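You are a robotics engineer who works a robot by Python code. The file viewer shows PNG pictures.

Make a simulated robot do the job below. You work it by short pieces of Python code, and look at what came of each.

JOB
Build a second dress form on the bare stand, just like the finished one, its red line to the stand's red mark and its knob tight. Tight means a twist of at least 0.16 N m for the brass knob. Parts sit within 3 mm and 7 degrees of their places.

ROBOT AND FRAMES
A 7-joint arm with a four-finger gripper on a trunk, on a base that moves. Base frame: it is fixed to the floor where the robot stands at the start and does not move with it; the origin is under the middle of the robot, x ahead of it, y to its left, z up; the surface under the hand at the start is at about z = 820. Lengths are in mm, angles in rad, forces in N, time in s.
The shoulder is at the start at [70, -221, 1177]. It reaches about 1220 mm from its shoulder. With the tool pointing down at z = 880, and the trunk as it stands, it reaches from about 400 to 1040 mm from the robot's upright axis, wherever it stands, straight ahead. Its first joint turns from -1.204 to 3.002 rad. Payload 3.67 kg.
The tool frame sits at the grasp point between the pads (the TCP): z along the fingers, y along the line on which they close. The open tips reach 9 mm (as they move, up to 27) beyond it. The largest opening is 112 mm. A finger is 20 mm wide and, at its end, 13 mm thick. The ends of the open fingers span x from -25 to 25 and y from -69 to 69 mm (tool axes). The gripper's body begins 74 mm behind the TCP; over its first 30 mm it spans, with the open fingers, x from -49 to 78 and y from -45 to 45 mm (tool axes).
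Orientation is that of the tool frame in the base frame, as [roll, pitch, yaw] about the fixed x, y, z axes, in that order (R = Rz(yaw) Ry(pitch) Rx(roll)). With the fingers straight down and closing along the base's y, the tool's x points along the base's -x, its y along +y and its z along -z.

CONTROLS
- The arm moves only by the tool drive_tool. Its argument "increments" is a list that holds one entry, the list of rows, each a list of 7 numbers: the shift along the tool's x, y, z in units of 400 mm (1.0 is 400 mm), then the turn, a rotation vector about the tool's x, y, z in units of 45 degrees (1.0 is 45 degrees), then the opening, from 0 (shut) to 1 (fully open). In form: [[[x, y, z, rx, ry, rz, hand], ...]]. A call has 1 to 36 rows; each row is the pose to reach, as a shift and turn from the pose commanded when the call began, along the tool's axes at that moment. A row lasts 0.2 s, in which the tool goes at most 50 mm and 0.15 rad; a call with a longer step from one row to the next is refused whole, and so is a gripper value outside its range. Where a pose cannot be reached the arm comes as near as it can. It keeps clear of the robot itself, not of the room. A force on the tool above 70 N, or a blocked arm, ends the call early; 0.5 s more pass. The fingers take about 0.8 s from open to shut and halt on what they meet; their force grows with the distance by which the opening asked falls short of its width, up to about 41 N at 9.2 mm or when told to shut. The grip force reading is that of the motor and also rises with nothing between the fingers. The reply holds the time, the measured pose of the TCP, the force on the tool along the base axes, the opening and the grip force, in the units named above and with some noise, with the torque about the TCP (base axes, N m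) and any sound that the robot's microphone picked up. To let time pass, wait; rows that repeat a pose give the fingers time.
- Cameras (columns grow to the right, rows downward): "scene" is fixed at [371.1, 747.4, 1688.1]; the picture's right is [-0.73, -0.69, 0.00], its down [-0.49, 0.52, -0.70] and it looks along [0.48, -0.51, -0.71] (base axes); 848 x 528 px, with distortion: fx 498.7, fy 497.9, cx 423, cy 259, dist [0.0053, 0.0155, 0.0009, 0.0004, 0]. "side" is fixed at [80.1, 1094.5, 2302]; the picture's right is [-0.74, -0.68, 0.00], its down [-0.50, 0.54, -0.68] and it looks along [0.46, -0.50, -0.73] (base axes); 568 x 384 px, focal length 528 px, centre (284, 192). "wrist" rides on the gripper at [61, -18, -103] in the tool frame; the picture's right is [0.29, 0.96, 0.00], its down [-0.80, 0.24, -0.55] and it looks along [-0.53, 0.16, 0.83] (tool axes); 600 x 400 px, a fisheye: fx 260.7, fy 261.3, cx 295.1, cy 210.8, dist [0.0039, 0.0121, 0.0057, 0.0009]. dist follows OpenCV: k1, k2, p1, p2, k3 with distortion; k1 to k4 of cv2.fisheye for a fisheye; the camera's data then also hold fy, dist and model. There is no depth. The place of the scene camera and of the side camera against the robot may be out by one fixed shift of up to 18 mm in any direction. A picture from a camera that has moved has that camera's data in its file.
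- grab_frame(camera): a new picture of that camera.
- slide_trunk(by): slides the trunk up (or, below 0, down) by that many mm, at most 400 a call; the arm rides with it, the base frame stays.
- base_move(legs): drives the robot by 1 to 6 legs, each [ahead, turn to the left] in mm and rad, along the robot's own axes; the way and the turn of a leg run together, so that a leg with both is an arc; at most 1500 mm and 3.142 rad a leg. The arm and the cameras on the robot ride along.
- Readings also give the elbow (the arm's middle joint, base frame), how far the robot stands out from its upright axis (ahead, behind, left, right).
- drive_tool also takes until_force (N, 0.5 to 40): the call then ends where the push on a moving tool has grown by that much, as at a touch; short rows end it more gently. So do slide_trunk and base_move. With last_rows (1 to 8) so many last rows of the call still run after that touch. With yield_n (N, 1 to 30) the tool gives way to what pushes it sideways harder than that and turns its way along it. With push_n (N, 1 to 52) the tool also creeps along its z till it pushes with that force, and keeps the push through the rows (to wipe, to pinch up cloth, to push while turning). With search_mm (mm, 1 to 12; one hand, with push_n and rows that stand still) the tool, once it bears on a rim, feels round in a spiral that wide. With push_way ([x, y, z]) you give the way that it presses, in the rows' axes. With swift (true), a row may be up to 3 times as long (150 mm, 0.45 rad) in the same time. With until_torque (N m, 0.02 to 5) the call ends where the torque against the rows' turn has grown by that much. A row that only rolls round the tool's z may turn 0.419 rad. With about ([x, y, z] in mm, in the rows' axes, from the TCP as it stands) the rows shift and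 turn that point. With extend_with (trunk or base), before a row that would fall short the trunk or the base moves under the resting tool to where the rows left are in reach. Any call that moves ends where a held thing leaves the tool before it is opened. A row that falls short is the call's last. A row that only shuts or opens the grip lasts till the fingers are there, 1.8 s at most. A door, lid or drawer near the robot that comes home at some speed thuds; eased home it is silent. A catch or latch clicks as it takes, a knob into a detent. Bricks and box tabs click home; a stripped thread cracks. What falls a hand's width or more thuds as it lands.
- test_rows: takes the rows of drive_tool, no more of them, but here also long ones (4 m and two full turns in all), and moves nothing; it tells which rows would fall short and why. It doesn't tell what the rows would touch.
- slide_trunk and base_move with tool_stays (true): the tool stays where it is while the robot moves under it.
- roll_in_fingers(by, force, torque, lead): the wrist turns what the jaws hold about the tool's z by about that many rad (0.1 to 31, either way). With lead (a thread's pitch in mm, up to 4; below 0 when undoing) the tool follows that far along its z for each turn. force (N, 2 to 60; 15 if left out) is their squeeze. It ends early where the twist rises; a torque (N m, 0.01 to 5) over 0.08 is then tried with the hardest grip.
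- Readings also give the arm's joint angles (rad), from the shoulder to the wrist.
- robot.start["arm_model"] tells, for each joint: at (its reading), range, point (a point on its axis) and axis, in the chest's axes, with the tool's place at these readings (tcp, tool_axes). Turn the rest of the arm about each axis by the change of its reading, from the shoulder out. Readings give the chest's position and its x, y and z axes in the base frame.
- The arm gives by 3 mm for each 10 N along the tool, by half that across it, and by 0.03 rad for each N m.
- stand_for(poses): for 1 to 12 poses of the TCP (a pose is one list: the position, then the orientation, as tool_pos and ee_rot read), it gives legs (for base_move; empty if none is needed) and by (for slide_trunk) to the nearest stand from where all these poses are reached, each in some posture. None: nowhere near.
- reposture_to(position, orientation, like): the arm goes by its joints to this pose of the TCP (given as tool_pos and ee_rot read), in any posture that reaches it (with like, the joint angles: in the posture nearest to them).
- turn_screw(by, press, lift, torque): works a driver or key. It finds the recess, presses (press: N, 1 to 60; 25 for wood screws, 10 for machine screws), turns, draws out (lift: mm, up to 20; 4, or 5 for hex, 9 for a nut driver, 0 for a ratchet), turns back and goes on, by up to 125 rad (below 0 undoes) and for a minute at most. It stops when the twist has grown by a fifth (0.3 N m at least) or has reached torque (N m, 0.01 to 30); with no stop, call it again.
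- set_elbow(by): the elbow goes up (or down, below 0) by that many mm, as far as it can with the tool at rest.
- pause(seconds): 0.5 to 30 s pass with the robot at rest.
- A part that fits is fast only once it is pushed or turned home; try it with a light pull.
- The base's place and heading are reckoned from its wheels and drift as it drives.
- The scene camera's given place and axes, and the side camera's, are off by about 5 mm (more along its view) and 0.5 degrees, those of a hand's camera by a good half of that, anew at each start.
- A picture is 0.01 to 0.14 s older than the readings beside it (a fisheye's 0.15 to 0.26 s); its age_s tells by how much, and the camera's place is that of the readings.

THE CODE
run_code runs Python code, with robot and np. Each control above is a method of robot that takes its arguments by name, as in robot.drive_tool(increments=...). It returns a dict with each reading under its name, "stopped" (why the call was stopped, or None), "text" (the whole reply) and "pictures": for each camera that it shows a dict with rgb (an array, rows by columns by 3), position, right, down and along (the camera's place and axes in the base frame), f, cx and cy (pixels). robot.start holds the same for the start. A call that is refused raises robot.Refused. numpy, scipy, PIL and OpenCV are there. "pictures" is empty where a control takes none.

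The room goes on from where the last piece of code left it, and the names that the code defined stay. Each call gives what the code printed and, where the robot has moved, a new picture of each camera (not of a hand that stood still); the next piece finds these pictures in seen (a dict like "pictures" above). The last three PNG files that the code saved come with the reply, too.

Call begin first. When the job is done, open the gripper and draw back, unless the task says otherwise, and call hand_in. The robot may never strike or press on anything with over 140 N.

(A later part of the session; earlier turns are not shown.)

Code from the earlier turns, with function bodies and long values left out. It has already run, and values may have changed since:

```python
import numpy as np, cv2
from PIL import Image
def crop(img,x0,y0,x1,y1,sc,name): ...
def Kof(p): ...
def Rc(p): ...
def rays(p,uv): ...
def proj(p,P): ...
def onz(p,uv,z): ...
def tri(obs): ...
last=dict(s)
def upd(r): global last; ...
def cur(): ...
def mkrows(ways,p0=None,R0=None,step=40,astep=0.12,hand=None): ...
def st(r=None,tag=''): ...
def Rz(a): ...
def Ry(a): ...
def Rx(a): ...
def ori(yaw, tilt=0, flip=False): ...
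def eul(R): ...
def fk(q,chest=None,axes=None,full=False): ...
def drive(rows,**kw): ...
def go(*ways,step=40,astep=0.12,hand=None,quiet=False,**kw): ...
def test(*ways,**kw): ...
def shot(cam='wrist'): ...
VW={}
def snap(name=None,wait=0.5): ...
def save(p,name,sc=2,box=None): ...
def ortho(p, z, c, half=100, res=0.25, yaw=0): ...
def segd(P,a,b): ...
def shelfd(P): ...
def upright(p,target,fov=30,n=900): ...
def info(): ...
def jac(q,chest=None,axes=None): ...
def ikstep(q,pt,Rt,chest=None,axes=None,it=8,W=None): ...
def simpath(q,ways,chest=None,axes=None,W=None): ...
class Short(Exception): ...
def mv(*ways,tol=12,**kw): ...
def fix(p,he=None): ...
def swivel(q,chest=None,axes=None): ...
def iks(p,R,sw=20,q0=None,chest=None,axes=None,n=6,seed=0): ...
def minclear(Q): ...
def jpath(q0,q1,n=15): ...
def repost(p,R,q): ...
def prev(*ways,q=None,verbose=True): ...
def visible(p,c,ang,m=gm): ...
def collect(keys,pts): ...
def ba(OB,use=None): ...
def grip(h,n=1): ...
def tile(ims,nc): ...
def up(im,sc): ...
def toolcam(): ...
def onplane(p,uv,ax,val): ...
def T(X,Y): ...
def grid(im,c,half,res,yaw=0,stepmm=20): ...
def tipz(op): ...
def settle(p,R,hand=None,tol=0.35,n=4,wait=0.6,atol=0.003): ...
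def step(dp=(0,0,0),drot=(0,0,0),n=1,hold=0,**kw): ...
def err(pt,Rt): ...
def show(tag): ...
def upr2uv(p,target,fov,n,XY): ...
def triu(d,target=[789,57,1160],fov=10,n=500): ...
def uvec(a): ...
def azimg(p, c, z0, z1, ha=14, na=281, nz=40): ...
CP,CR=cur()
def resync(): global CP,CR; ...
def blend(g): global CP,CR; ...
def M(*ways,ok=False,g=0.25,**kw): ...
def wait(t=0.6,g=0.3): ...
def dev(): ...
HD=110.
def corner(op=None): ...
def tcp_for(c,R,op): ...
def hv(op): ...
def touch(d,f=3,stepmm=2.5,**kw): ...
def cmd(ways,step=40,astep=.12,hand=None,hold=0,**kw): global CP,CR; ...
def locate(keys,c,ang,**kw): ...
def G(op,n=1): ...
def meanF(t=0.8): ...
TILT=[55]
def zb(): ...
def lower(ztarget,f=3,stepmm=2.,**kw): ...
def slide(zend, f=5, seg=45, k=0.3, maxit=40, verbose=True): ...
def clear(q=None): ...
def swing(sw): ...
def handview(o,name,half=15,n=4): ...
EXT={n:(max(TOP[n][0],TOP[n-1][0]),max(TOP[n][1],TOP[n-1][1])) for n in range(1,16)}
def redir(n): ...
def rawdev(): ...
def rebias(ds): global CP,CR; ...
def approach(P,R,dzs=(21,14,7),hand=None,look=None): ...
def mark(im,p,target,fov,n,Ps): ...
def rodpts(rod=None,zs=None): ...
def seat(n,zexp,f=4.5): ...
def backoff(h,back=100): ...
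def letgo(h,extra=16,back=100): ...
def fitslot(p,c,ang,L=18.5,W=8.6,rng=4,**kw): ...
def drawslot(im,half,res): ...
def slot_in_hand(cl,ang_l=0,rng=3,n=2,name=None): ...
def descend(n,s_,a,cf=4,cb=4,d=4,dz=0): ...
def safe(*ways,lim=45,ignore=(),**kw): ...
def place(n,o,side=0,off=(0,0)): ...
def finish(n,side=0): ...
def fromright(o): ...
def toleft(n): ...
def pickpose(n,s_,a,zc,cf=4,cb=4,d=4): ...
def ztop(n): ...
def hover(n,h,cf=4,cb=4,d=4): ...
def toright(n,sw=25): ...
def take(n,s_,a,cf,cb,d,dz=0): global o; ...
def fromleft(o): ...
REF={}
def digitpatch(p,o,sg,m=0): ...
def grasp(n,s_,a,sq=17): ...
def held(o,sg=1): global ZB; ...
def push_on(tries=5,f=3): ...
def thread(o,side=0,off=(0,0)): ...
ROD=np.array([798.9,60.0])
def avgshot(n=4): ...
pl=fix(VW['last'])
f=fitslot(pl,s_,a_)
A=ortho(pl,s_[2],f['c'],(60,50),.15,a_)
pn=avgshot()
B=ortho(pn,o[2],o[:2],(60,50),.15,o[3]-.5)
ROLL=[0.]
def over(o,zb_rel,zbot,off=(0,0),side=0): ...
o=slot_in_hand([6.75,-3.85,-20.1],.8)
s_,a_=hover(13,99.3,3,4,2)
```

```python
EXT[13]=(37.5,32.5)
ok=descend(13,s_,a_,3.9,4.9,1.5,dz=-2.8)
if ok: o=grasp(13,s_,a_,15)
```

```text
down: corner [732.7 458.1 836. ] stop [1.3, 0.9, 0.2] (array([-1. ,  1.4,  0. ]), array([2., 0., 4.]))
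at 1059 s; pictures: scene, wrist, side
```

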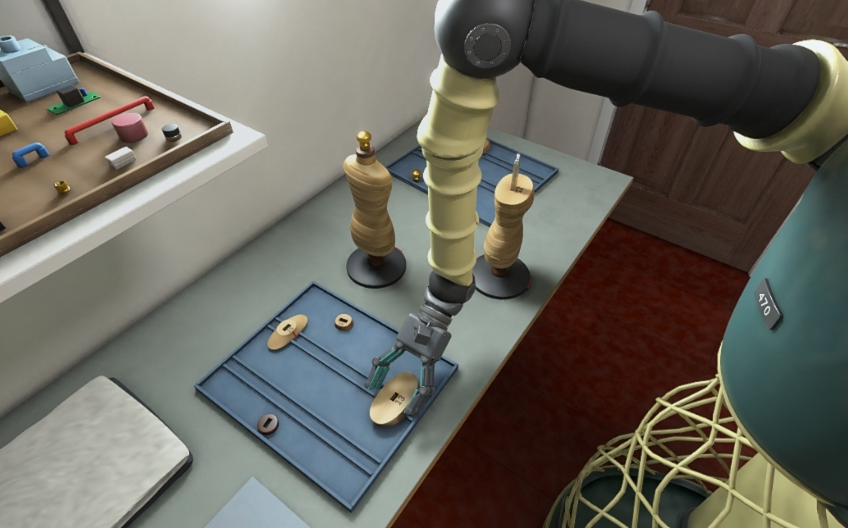

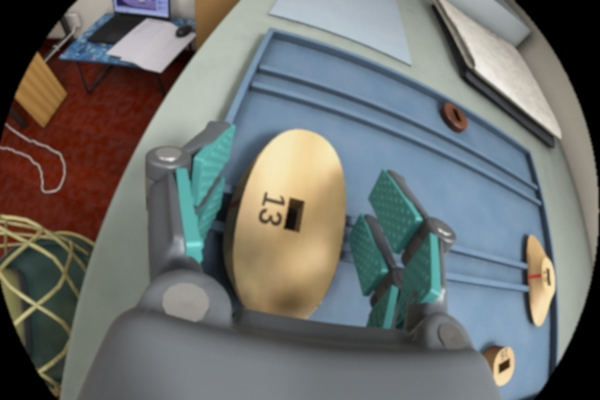

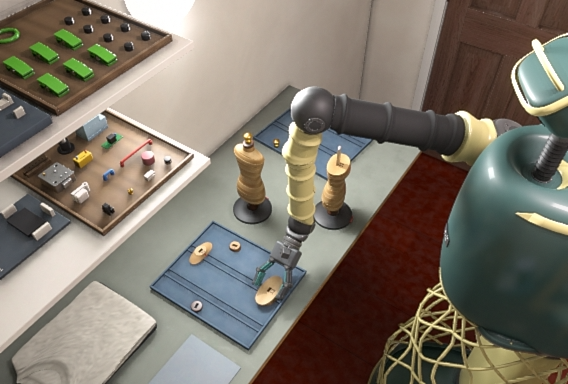

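```python
M((CP+[0,0,.8],CR),g=0)
r=M((CP+10*uvec(9.3),CR),step=1.5,until_force=4,g=0,ok=True); print(r['stopped'],r['wrist_force'])
M((CP-2.5*uvec(9.3),CR),g=0); wait(.6,0)
p=fix(snap('last',0)); f=fitslot(p,s_+5*uvec(9.3),a_); print(f,s_)
s_=f['c']; a_=f['ang']-.6
P,R=pickpose(13,s_,a_,s_[2]-17.3,3,5.8,1.5); print(P-CP)
M((np.r_[P[:2],CP[2]],R),g=0); wait(.5,0)
r=M((P,R),until_force=3.5,step=1,g=0,ok=True); print(r['stopped'],corner(),r['wrist_force'],dev())
```

```text
None [-1.1, -0.1, -0.5]
{'c': array([738.957, 459.452, 848.8  ]), 'ang': np.float64(100.18291960749342), 'rms': np.float64(2.997237179989212), 'con': np.float64(193.61394505951165)} [735.767 460.377 848.8  ]
[-3.294 -1.995 -4.053]
None [736.706 456.997 834.231] [-0.3, -0.1, -0.9] (array([-1.1,  1. ,  1.5]), array([ 2.,  0., -1.]))
at 1065 s; pictures: scene, wrist, side
```

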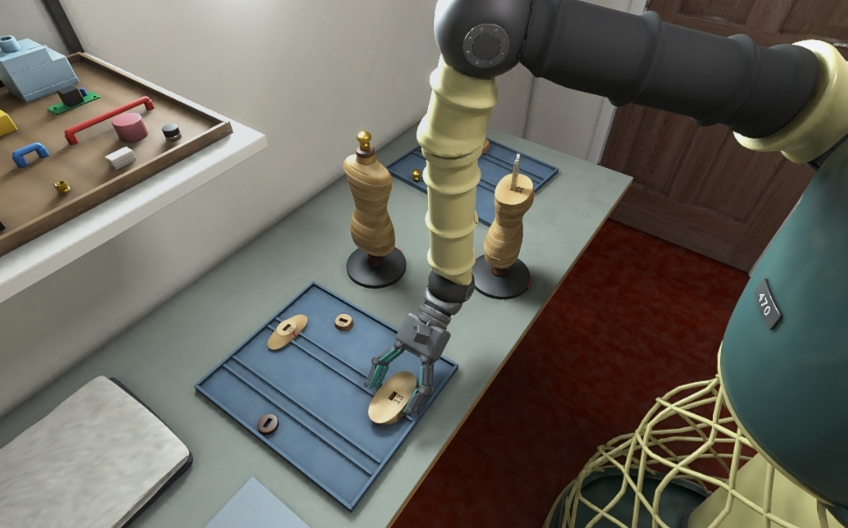

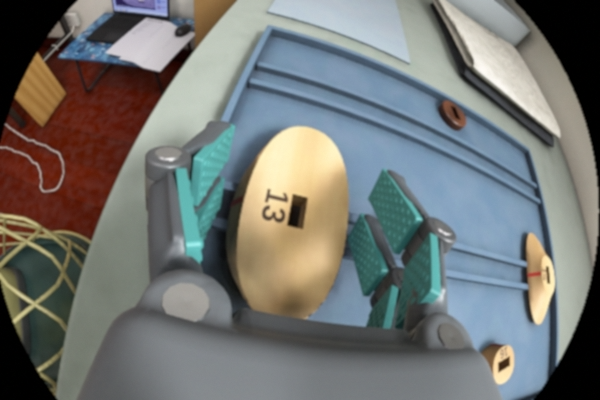

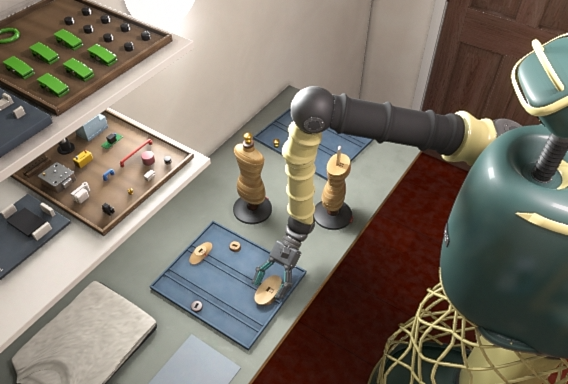

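```python
r=touch((0,0,-1.5),3.5,.7); print(r['stopped'],corner(),dev())
if r['stopped']: M((CP+[0,0,2],CR),g=0)
blend(.5)
o=grasp(13,s_,a_,15)
```

```text
None [737.13  455.801 833.431] (array([-0.7, -0.2,  2.2]), array([ 2., -1., -2.]))
  before [  5.945  -2.964 -15.724   1.16    3.002 192.262]
  gripped [  6.529  -3.105 -15.724   0.625   2.62  187.687] op 68.5 ff 40.8 F [-0.04  0.18  0.21]
  lifted [  6.542  -3.068 -15.724   0.62    2.096 176.543] op 68.5 ff 40.8 F [ 0.25  0.16 -0.74]
at 1070 s; pictures: scene, wrist, side, b.png
```

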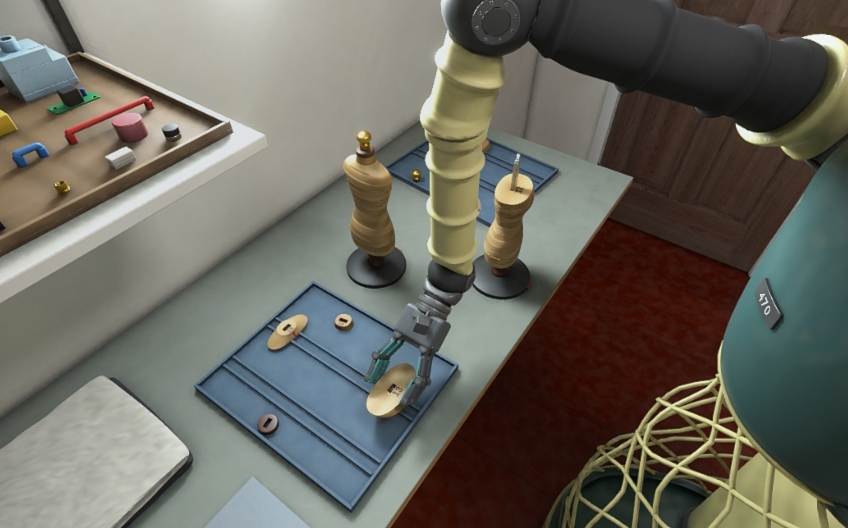

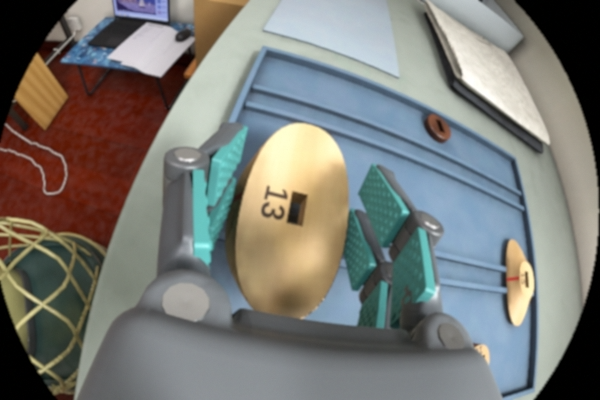

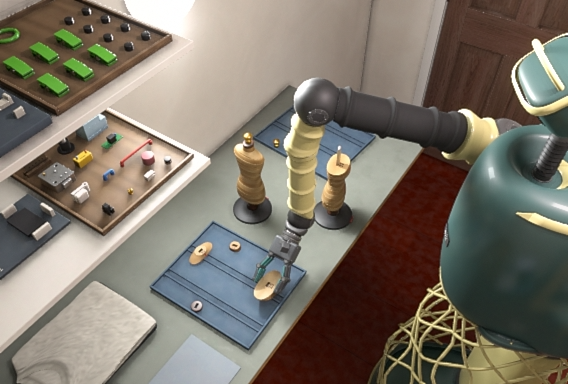

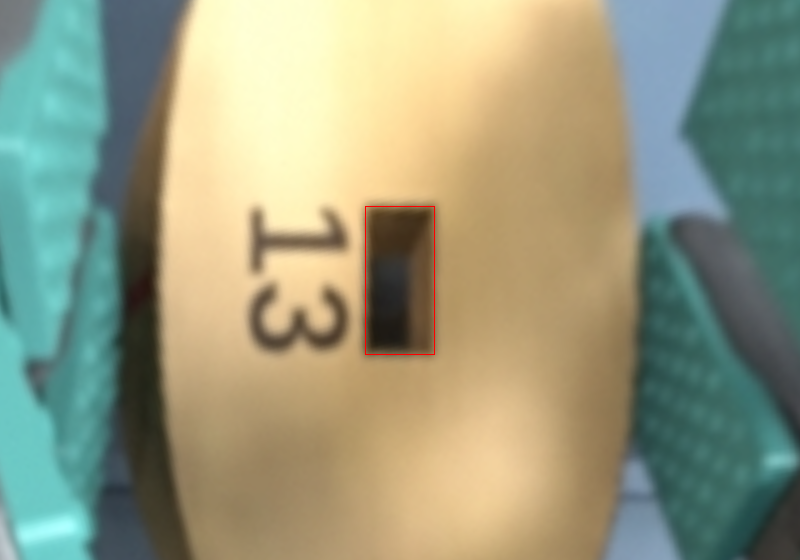

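```python
fromleft(o); place(13,o)
EXT[14]=(30.5,30.5)
toright(14)
s_,a_=hover(14,273.5,5,5,1.5); info()
```

```text
prev: end [ 2.675  0.239 -0.707  2.239  0.991 -1.274  0.309] sw -7 margin [0.29 0.26 1.86 0.2  0.76 0.73 2.57] min|q6| 0.98 {'rod': 67, 'fin': 142, 'shelf': 153, 'table': 104}
   {'rod': 95, 'fin': 188, 'shelf': 363, 'table': 415} elbow [646.1, -33.4, 1778.1] q [2.681, 0.239, -0.7, 2.236, 0.993, -1.269, 0.325] chest [176.9, 87.3, 1343.2]
  at rod: digit shift [0. 0.] match 0.97 op 68.5 ff 40.8
  bias [-0.2  2.5 -0.2] spread [0.6 0.7 0.7]
  lower: zbot 1144.2 stop F [0.4, 2.1, -1.8] M [0.07, -0.06, -0.04] [-1.  -1.1  0. ]
   stop at 16.1 below the stud top; mean F [ 1.65  2.69 -0.32] dev across 1.4 along -0.8
  lower: zbot 1129.9 free F [0.2, 0.4, -0.9] M [0.0, -0.04, 0.01] [-0.1 -2.   1.4]
  slide forces [[2.6, -2.6, -0.2], [0.9, -1.1, -0.7], [0.5, -1.2, -0.6], [3.1, 0.5, -0.3], [0.1, 0.2, -0.6]]
  lower: zbot 1083.1 stop F [0.5, -0.2, 1.0] M [-0.01, -0.02, -0.01] [ 0.3 -0.9  0. ]
   seated 13 at 1083.1 (expected 1082.4) mean F [1.14 0.47 1.61]
   opened 83.9 [-0.3, 0.2, -0.2]
 prev: end [ 2.081  0.548 -0.554  1.285 -0.028 -1.658 -0.324] sw -14 margin [0.41 0.84 1.72 0.44 1.99 0.34 2.68] min|q6| 1.32 {'rod': 138, 'fin': 226, 'shelf': 480, 'table': 268}
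   {'rod': 275, 'fin': 312, 'shelf': 484, 'table': 268} elbow [844.4, -74.0, 1528.7] q [2.082, 0.555, -0.548, 1.274, -0.037, -1.67, -0.325] chest [175.1, 87.6, 1344.2]
 swing -13 -> 25 tool strays 10.0 low 1073.0 {'rod': 275, 'fin': 311, 'shelf': 484, 'table': 257}
  now sw 22 (array([-1.2,  1.5,  0.8]), array([-1.,  0.,  0.]))
 prev: end [ 1.967  0.722 -0.111  1.302 -1.441 -1.101 -0.664] sw 9 margin [0.74 1.12 2.44 1.21 1.42 0.25 2.34] min|q6| 1.1 {'rod': 210, 'fin': 239, 'shelf': 533, 'table': 146}
   {'rod': 207, 'fin': 245, 'shelf': 536, 'table': 136} elbow [862.2, -130.1, 1457.6] q [1.955, 0.723, -0.108, 1.295, -1.436, -1.094, -0.665] chest [176.7, 87.9, 1346.4]
  bias [ 0.9 -1.7  0.1] spread [0.6 0.8 0.5]
   slot [1170.3 -294.9  848.8] ang 274.7 minside 0.9 score 123
   slot [1169.2 -296.1  848.8] ang 274.8 minside 0.9 score 122
   slot [1170.1 -294.8  848.8] ang 274.5 minside 1.0 score 128
   opening 70.9 asked 71.0
   {'rod': 182, 'fin': 240, 'shelf': 527, 'table': 76} elbow [870.5, -119.7, 1402.4] q [1.815, 0.721, -0.047, 1.203, -1.422, -1.066, -0.656] chest [176.6, 87.9, 1344.3]
at 1111 s; pictures: scene, wrist, side, b.png, c.png, a.png
```

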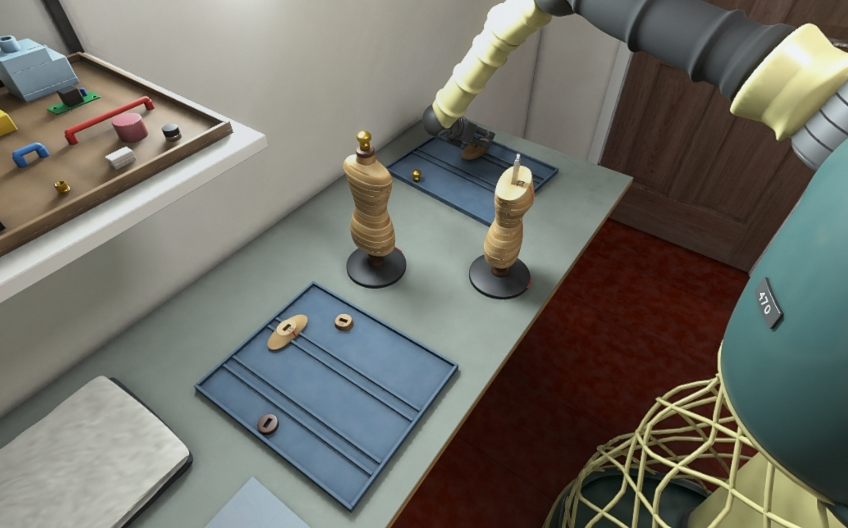

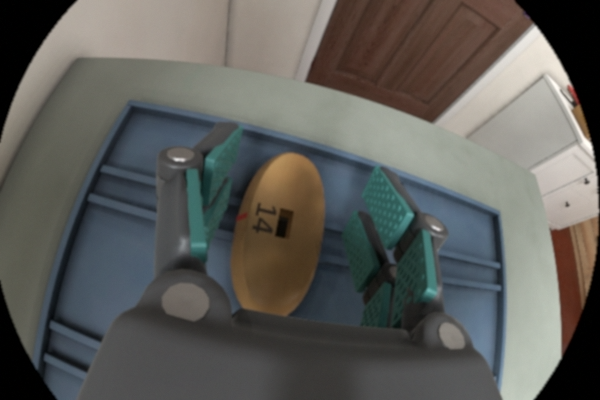

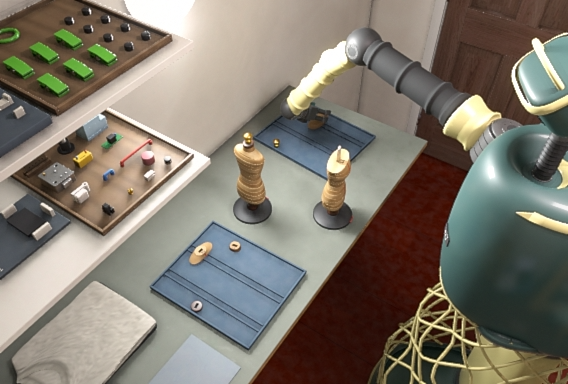

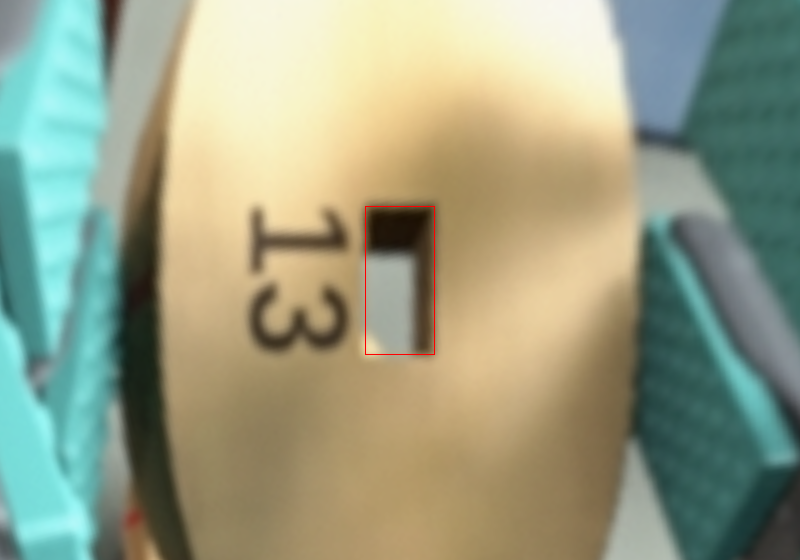

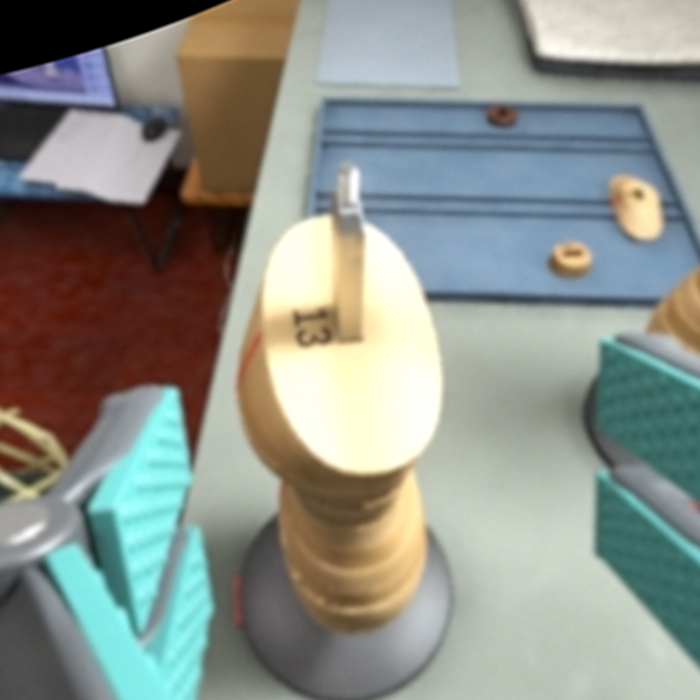

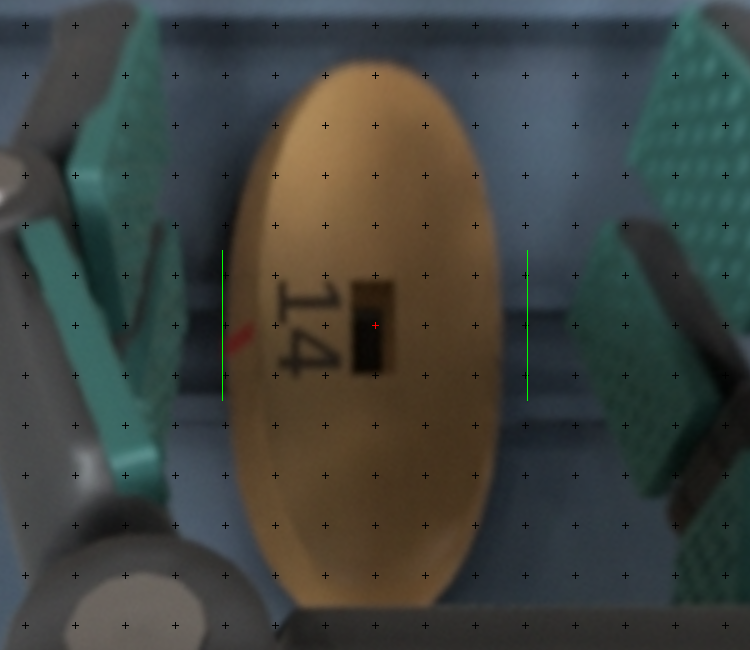

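```python
ok=descend(14,s_,a_,5,5,1.5,dz=-2.5)
if ok: o=grasp(14,s_,a_,15)
```

```text
down: corner [1169.4 -289.8  833.7] free [0.2, 0.1, 0.3] (array([-0.9,  2.1,  0.7]), array([2., 0., 1.]))
  before [  8.632  -0.632 -17.322   0.673   1.472 149.757]
  gripped [  9.444  -0.584 -17.322   0.668   1.2   142.241] op 59.6 ff 40.9 F [-0.24  0.25 -0.02]
  lifted [  9.503  -0.535 -17.322   0.564   1.353 136.753] op 59.6 ff 40.5 F [ 0.01 -0.02 -0.5 ]
at 1119 s; pictures: scene, wrist, side, b.png
```

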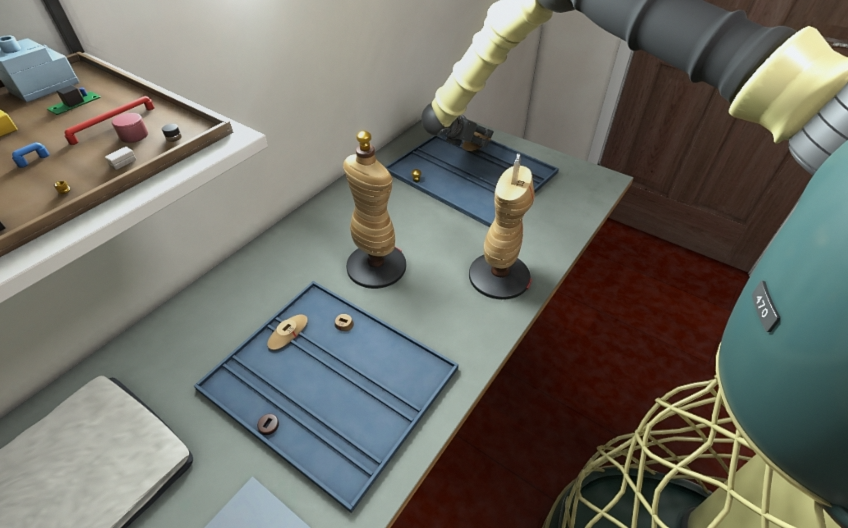

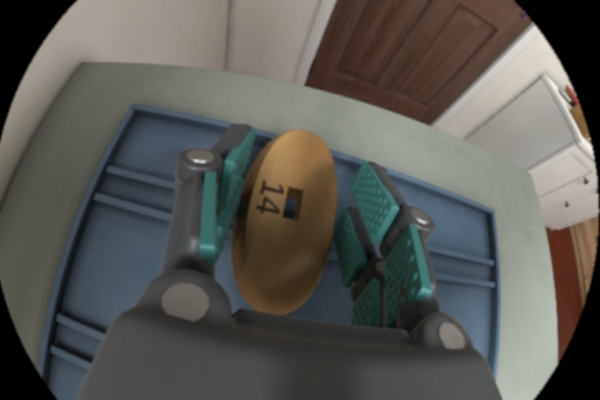

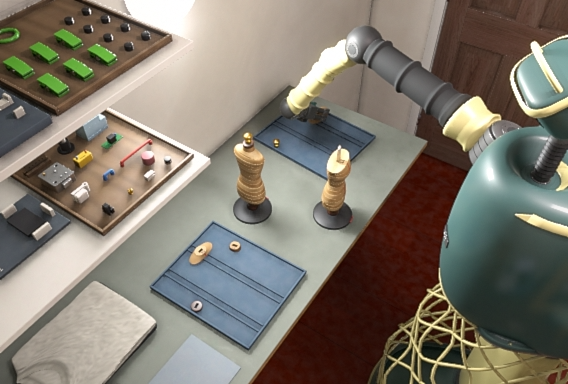

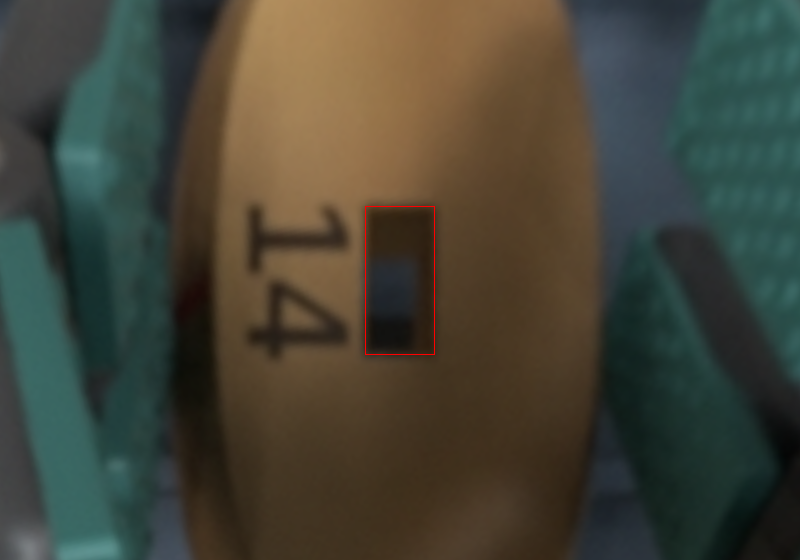

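```python
fromright(o); place(14,o)
p=fix(VW['L3']); 
for k in ['S2','S1','L1']:
    print(k,fitslot(fix(VW[k]),[943,410,841],9,rng=6))
Image.fromarray(np.hstack([grid(ortho(fix(VW['S1']),849,(975,460),(110,90),.25,9.3),0,(110,90),.25),grid(ortho(fix(VW['g3']),834,(866,651),(110,90),.25,9.3),0,(110,90),.25)])).save('a.png')
for n,c,hs in [('15',[1013,506,832],[99.3]),('16',[943,410,828],[9,189]),('cap',[866,651,828],[108]),('rod',[*ROD,1190],[110,290,200]),('rod',[*ROD,1112],[110,290,200])]:
    for h in hs:
        for al in (15,25):
            R=ori(h,al,True); P=tcp_for(c,R,45)
            for q in iks(P,R,0,q0=[2.1,.1,0,1.6,0.3,-.8,-np.radians(h-110)*1+1.2]): print(n,h,al,q.round(2),int(swivel(q)),clear(q))
```

```text
prev: end [ 2.267  0.888 -0.152  1.297 -0.481 -1.762  0.059] sw 22 margin [0.7  1.12 2.4  1.13 1.41 0.24 2.34] min|q6| 1.09 {'rod': 193, 'fin': 238, 'shelf': 530, 'table': 107}
   {'rod': 276, 'fin': 307, 'shelf': 628, 'table': 268} elbow [813.7, -231.7, 1517.5] q [2.264, 0.878, -0.155, 1.3, -0.468, -1.758, 0.058] chest [176.3, 87.2, 1338.1]
 swing 21 -> -12 tool strays 9.0 low 1075.0 {'rod': 275, 'fin': 307, 'shelf': 490, 'table': 260}
  now sw -11 (array([-0.6, -0.1, -0.5]), array([-0.,  8.,  2.]))
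 prev: end [ 2.691  0.241 -0.708  2.231  0.977 -1.276  0.33 ] sw -6 margin [0.28 0.64 1.77 0.28 1.89 0.31 2.67] min|q6| 1.28 {'rod': 97, 'fin': 190, 'shelf': 366, 'table': 277}
   {'rod': 96, 'fin': 189, 'shelf': 367, 'table': 413} elbow [644.0, -36.6, 1774.7] q [2.684, 0.236, -0.71, 2.229, 0.976, -1.283, 0.328] chest [177.0, 88.1, 1337.3]
  at rod: digit shift [-0.125  0.   ] match 0.96 op 59.6 ff 41.2
  bias [-0.3 -1.2 -0.4] spread [0.5 0.9 0.7]
  lower: zbot 1129.6 free F [-0.5, 0.9, 0.1] M [0.02, 0.0, -0.01] [-1.2 -0.3  1.1]
  slide forces [[0.9, -1.1, -0.7], [0.5, -1.2, -0.6], [3.1, 0.5, -0.3], [0.1, 0.2, -0.6], [-1.3, -0.5, -1.0]]
  lower: zbot 1098.0 stop F [-0.4, 1.0, 2.3] M [0.0, 0.15, 0.04] [0.6 1.6 0. ]
   seated 14 at 1098.0 (expected 1098.1) mean F [-0.5   0.23  2.  ]
   opened 74.7 [1.1, -0.2, 0.4]
S2 {'c': array([944.152, 407.908, 841.   ]), 'ang': np.float64(16.431207781834846), 'rms': np.float64(-0.021295358069221434), 'con': np.float64(21.59196289442531)}
S1 {'c': array([948.03, 410.3 , 841.  ]), 'ang': np.float64(1.4822137668367041), 'rms': np.float64(0.02589740049539597), 'con': np.float64(38.76976865747281)}
L1 {'c': array([949.141, 409.424, 841.   ]), 'ang': np.float64(21.44697044944127), 'rms': np.float64(1.0178556701198715), 'con': np.float64(106.4395015748805)}
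15 99.3 15 [ 1.82 -0.07  0.02  1.14  0.42 -0.59  1.73] 0 {'rod': 223, 'fin': 86, 'shelf': 55, 'table': 94}
15 99.3 25 [ 1.83 -0.02  0.01  1.21  0.79 -0.56  1.37] 0 {'rod': 204, 'fin': 48, 'shelf': 83, 'table': 90}
16 9 25 [ 1.98 -0.12  0.05  1.66  1.33  0.24  2.35] 0 {'rod': 196, 'fin': 49, 'shelf': 117, 'table': 86}
16 189 15 [ 1.89 -0.04  0.01  1.36  0.17 -0.78  0.35] 0 {'rod': 207, 'fin': 53, 'shelf': 81, 'table': 90}
16 189 25 [ 1.83 -0.02  0.01  1.21  0.22 -1.02  0.31] 0 {'rod': 201, 'fin': 45, 'shelf': 85, 'table': 86}
cap 108 15 [ 1.81 -0.3   0.07  1.12  0.41 -0.57  1.84] 0 {'rod': 271, 'fin': 257, 'shelf': 86, 'table': 90}
cap 108 25 [ 1.83 -0.26  0.07  1.2   0.8  -0.52  1.44] 0 {'rod': 265, 'fin': 222, 'shelf': 79, 'table': 86}
rod 110 15 [ 2.88  0.12 -0.42  2.31  0.44 -0.64  1.02] 0 {'rod': 101, 'fin': 180, 'shelf': 350, 'table': 452}
rod 110 25 [ 2.87  0.15 -0.5   2.3   0.64 -0.76  0.78] 0 {'rod': 100, 'fin': 184, 'shelf': 352, 'table': 448}
rod 290 15 [ 2.88  0.07 -0.25  2.33 -0.48 -0.59 -1.17] 0 {'rod': 101, 'fin': 186, 'shelf': 336, 'table': 452}
rod 290 25 [ 2.85  0.05 -0.16  2.33 -0.72 -0.69 -0.88] 0 {'rod': 100, 'fin': 185, 'shelf': 305, 'table': 448}
rod 200 15 [ 2.83  0.11 -0.32  2.24 -0.03 -0.84 -0.06] 0 {'rod': 101, 'fin': 227, 'shelf': 345, 'table': 452}
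rod 200 25 [ 2.76  0.13 -0.31  2.15 -0.04 -1.03 -0.05] 0 {'rod': 100, 'fin': 226, 'shelf': 324, 'table': 448}
rod 110 15 [ 2.74  0.18 -0.39  2.34  0.58 -0.48  0.86] 0 {'rod': 23, 'fin': 154, 'shelf': 368, 'table': 374}
rod 110 25 [ 2.72  0.23 -0.47  2.32  0.77 -0.62  0.61] 0 {'rod': 24, 'fin': 157, 'shelf': 376, 'table': 370}
rod 290 15 [ 2.72  0.11 -0.23  2.35 -0.66 -0.44 -0.97] 0 {'rod': 23, 'fin': 165, 'shelf': 336, 'table': 374}
rod 290 25 [ 2.69  0.07 -0.15  2.35 -0.9  -0.56 -0.65] 0 {'rod': 24, 'fin': 165, 'shelf': 305, 'table': 370}
rod 200 15 [ 2.69  0.15 -0.3   2.26 -0.04 -0.67 -0.06] 0 {'rod': 23, 'fin': 206, 'shelf': 345, 'table': 374}
rod 200 25 [ 2.63  0.17 -0.29  2.16 -0.04 -0.88 -0.04] 0 {'rod': 24, 'fin': 191, 'shelf': 324, 'table': 370}
at 1149 s; pictures: scene, wrist, side, b.png, c.png, a.png
```

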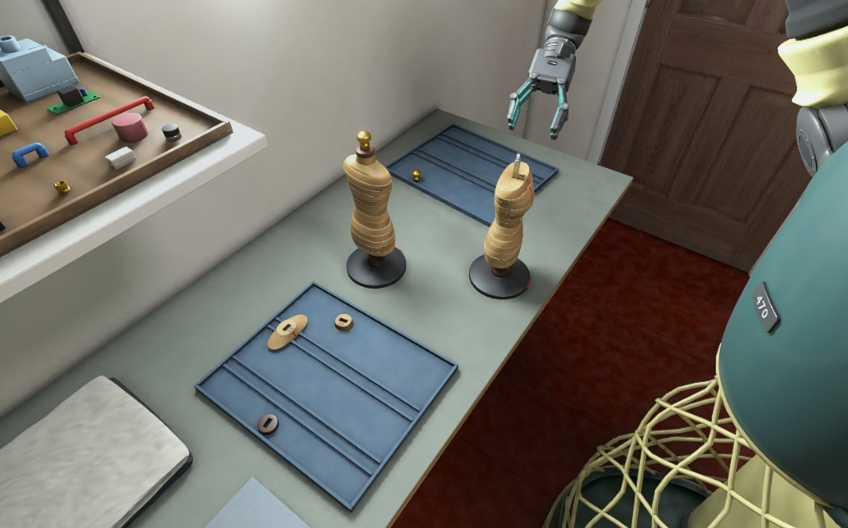

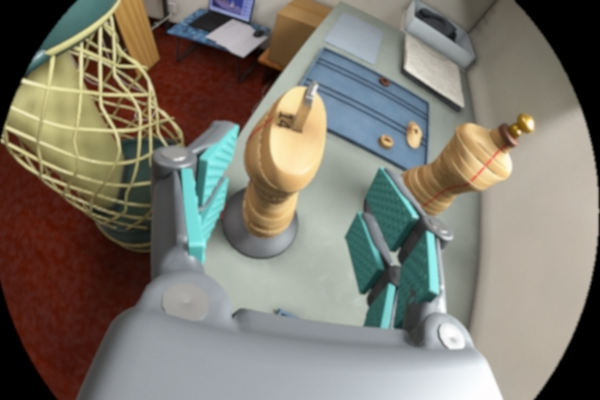

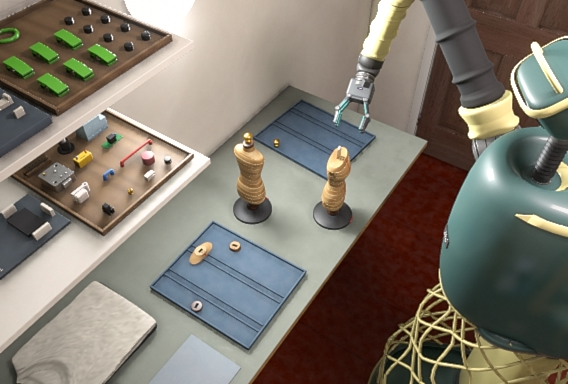

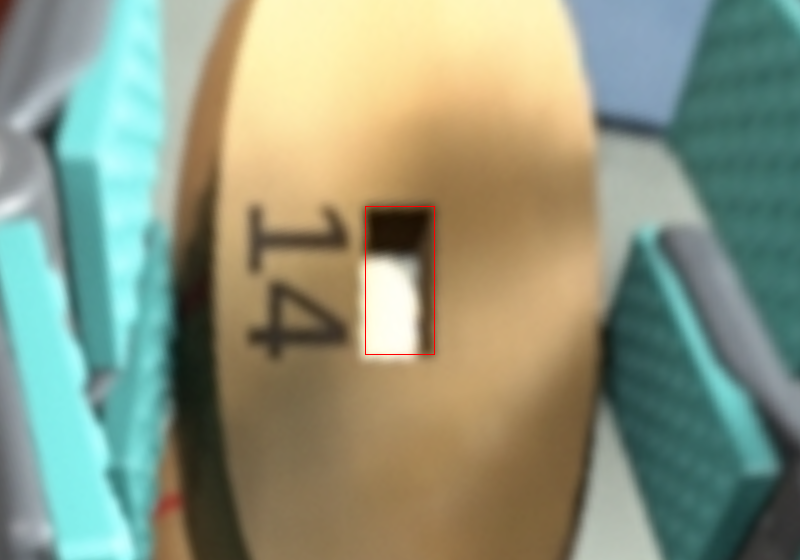

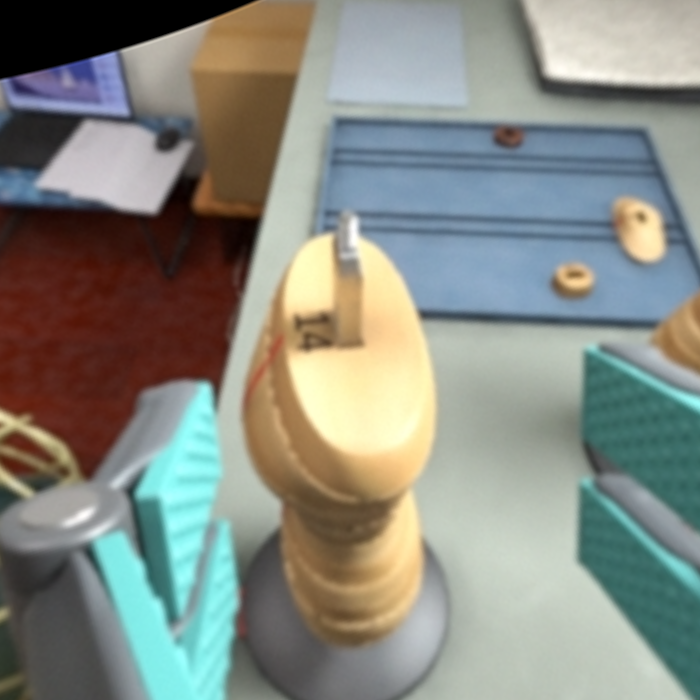

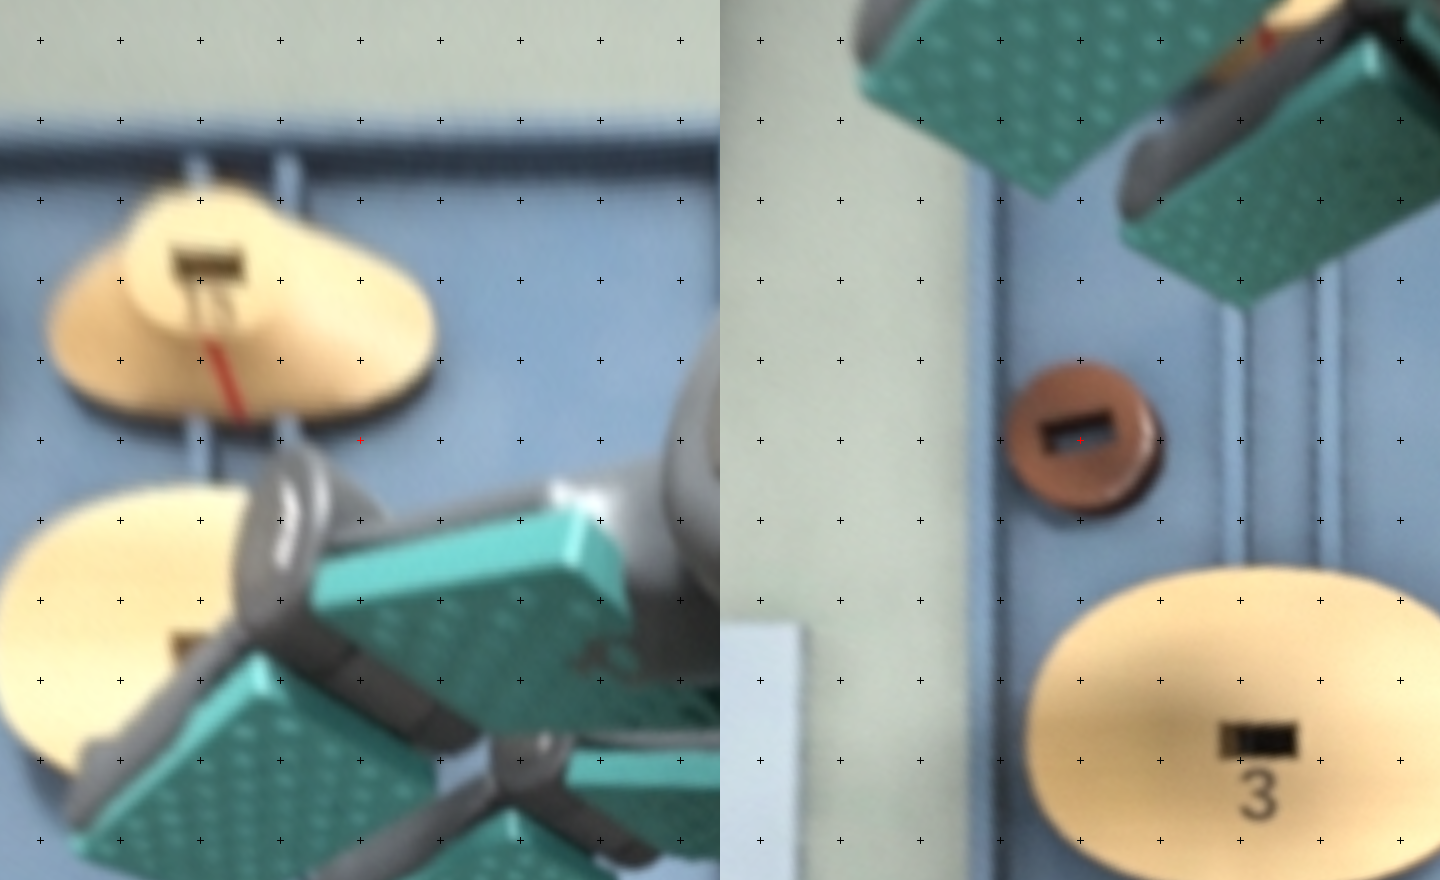

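```python
import inspect
names=['ori','M','safe','touch','wait','G','corner','tcp_for','snap','fix','ortho','grid','upright','tile','locate','fitslot','slot_in_hand','handview','approach','pickpose','hover','descend','take','grasp','over','held','thread','push_on','lower','slide','seat','finish','place','letgo','backoff','toleft','fromleft','toright','fromright','prev','info','clear','iks','swing','st','dev','blend','resync','upd','tri','onz','proj']
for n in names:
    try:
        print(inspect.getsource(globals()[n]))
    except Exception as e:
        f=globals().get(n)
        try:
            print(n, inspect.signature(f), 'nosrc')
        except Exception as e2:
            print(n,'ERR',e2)
print(st())
```

```text
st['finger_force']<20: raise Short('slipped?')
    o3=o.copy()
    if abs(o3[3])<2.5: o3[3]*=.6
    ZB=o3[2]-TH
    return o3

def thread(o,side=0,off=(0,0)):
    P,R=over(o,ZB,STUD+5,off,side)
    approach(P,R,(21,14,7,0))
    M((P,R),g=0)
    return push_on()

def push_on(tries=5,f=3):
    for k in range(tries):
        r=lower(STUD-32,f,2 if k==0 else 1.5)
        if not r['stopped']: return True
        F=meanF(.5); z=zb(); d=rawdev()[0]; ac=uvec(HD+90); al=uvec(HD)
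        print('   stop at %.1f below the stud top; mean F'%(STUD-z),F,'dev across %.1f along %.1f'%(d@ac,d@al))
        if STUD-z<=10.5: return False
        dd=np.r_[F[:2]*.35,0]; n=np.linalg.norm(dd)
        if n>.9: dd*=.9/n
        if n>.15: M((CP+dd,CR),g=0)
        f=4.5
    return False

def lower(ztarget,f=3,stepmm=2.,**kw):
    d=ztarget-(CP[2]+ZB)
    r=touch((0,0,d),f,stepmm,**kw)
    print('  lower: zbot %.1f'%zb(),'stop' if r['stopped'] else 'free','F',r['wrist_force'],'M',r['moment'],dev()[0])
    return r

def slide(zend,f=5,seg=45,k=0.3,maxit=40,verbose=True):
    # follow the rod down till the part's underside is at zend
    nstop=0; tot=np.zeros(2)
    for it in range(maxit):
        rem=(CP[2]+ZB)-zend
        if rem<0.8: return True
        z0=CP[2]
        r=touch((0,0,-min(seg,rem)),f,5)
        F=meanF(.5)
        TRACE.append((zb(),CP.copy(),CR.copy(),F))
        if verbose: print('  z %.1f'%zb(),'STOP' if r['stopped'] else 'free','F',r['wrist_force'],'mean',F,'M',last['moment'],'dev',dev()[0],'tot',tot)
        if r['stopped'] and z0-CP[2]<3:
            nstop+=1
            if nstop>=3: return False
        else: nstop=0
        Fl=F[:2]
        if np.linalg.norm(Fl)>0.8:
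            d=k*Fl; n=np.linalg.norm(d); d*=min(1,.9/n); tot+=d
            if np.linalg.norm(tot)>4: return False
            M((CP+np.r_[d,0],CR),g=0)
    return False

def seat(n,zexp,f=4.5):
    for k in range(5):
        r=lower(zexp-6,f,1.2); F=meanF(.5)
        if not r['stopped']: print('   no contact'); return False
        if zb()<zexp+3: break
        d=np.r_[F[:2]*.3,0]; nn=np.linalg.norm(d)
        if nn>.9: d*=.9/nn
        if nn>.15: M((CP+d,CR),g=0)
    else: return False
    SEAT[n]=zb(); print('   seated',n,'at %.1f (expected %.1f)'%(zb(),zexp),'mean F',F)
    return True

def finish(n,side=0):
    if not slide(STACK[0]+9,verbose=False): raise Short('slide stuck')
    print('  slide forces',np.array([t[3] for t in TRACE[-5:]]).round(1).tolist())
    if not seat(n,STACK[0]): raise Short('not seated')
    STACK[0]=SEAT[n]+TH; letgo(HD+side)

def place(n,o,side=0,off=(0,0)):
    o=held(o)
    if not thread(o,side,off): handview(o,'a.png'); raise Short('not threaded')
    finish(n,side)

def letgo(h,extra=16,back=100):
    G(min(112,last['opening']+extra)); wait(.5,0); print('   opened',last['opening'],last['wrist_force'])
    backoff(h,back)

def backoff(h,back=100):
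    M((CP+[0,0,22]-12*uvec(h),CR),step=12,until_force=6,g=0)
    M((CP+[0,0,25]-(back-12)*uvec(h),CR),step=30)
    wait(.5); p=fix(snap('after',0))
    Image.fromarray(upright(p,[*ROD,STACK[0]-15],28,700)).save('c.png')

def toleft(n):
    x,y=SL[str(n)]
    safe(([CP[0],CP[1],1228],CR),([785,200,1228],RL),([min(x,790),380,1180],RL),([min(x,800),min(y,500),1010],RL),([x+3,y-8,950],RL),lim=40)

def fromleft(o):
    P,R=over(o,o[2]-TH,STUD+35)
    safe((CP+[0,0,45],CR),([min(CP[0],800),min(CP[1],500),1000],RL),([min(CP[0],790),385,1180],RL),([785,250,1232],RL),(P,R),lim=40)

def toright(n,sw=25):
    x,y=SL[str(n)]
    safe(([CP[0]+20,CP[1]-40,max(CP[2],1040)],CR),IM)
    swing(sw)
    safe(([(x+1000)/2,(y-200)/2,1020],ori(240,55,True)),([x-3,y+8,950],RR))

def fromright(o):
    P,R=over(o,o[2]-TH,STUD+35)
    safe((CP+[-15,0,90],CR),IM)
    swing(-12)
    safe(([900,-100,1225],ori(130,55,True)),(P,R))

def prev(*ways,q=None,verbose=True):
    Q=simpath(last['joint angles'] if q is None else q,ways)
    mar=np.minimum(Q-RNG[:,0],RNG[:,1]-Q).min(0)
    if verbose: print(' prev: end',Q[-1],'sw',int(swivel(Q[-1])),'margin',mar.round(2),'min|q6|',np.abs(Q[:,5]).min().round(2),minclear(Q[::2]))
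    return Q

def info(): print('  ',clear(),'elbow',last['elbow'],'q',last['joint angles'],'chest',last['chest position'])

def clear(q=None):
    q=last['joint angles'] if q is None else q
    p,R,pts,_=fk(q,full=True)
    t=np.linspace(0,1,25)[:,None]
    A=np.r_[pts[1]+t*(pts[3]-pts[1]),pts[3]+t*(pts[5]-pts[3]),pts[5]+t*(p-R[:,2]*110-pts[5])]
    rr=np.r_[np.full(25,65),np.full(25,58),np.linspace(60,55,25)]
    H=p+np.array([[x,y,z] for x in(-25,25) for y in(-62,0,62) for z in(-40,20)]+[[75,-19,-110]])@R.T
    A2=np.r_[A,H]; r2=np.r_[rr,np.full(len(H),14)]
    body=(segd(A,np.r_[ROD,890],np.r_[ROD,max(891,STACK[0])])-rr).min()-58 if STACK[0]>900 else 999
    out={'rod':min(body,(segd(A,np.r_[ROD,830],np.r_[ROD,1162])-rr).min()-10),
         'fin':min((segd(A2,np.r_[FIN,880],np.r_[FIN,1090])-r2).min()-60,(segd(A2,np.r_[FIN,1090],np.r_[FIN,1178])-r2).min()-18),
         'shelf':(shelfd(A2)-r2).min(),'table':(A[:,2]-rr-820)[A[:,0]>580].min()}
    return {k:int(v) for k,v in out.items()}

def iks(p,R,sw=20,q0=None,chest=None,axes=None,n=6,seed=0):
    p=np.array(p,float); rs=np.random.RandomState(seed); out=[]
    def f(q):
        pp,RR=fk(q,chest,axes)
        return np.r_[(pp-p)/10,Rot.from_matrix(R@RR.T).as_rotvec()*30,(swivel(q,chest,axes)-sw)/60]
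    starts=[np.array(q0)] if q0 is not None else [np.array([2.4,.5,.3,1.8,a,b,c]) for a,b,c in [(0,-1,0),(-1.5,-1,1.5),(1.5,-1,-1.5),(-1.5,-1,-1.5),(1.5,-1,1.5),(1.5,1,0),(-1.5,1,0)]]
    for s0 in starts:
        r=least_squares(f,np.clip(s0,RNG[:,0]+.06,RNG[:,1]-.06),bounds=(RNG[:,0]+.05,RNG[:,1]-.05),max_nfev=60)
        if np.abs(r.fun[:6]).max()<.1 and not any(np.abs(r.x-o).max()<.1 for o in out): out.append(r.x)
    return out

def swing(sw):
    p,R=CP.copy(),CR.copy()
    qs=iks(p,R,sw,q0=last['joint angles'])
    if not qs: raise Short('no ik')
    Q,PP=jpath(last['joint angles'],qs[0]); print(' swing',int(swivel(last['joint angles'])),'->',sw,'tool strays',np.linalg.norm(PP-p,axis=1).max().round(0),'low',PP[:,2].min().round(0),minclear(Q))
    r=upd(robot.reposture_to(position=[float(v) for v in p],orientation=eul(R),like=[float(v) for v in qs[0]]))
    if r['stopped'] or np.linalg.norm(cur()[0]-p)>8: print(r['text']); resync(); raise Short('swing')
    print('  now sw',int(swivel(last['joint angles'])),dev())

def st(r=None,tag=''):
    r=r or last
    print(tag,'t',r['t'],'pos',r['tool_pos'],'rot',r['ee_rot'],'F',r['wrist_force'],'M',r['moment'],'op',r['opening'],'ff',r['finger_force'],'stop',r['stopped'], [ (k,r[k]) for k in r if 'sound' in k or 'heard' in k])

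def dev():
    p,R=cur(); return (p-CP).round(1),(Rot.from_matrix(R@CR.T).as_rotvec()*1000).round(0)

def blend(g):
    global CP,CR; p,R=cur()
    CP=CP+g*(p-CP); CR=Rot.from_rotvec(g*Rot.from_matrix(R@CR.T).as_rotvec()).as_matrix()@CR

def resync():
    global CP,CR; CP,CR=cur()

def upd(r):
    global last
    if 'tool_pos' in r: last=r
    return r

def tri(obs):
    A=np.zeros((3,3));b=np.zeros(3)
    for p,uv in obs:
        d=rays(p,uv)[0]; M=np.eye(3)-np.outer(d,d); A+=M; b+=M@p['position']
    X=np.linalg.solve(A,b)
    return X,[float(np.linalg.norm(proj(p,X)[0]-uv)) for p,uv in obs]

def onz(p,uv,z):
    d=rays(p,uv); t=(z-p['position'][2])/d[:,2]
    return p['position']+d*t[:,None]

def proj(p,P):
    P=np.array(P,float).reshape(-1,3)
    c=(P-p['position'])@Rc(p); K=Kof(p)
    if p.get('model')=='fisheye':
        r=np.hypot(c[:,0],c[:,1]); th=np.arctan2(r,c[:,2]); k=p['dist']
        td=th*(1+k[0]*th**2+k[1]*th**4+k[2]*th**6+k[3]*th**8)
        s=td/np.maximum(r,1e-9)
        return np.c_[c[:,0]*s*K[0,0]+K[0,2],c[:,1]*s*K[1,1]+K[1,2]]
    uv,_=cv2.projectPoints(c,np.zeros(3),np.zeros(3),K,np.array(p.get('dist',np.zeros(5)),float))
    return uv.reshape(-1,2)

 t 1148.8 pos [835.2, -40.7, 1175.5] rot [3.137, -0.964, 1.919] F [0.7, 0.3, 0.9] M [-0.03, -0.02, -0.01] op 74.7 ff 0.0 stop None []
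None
at 1149 s; pictures: none, as the robot has not moved
```

```python
sc=shot('scene'); sd=shot('side')
Image.fromarray(cv2.resize(sc['rgb'],None,fx=2,fy=2,interpolation=cv2.INTER_CUBIC)).save('a.png')
Image.fromarray(grid(ortho(sc,840,(900,530),(240,260),.5),0,(240,260),.5,stepmm=40)).save('b.png')
print(list(VW.keys()))
```

```text
['L1', 'L2', 'L3', 'F0', 'F1', 'F2', 'F3', 'F4', 'R0', 'R1', 'R2', 'T1', 'T2', 'T3', 'T4', 'T5', 'T6', 'T7', 'C0', 'C1', 'C2', 'C3', 'C4', 'C5', 'C6', 'C7', 'C8', 'P0', 'P1', 'P2', 'P3', 'D0', 'D1', 'D2', 'D3', 'S1', 'S2', 'H0', 'K1', 'H1', 'A1', 'last', 'H20', 'H21', 'H22', 'after', 'g3']
at 1149 s; pictures: a.png, b.png
```

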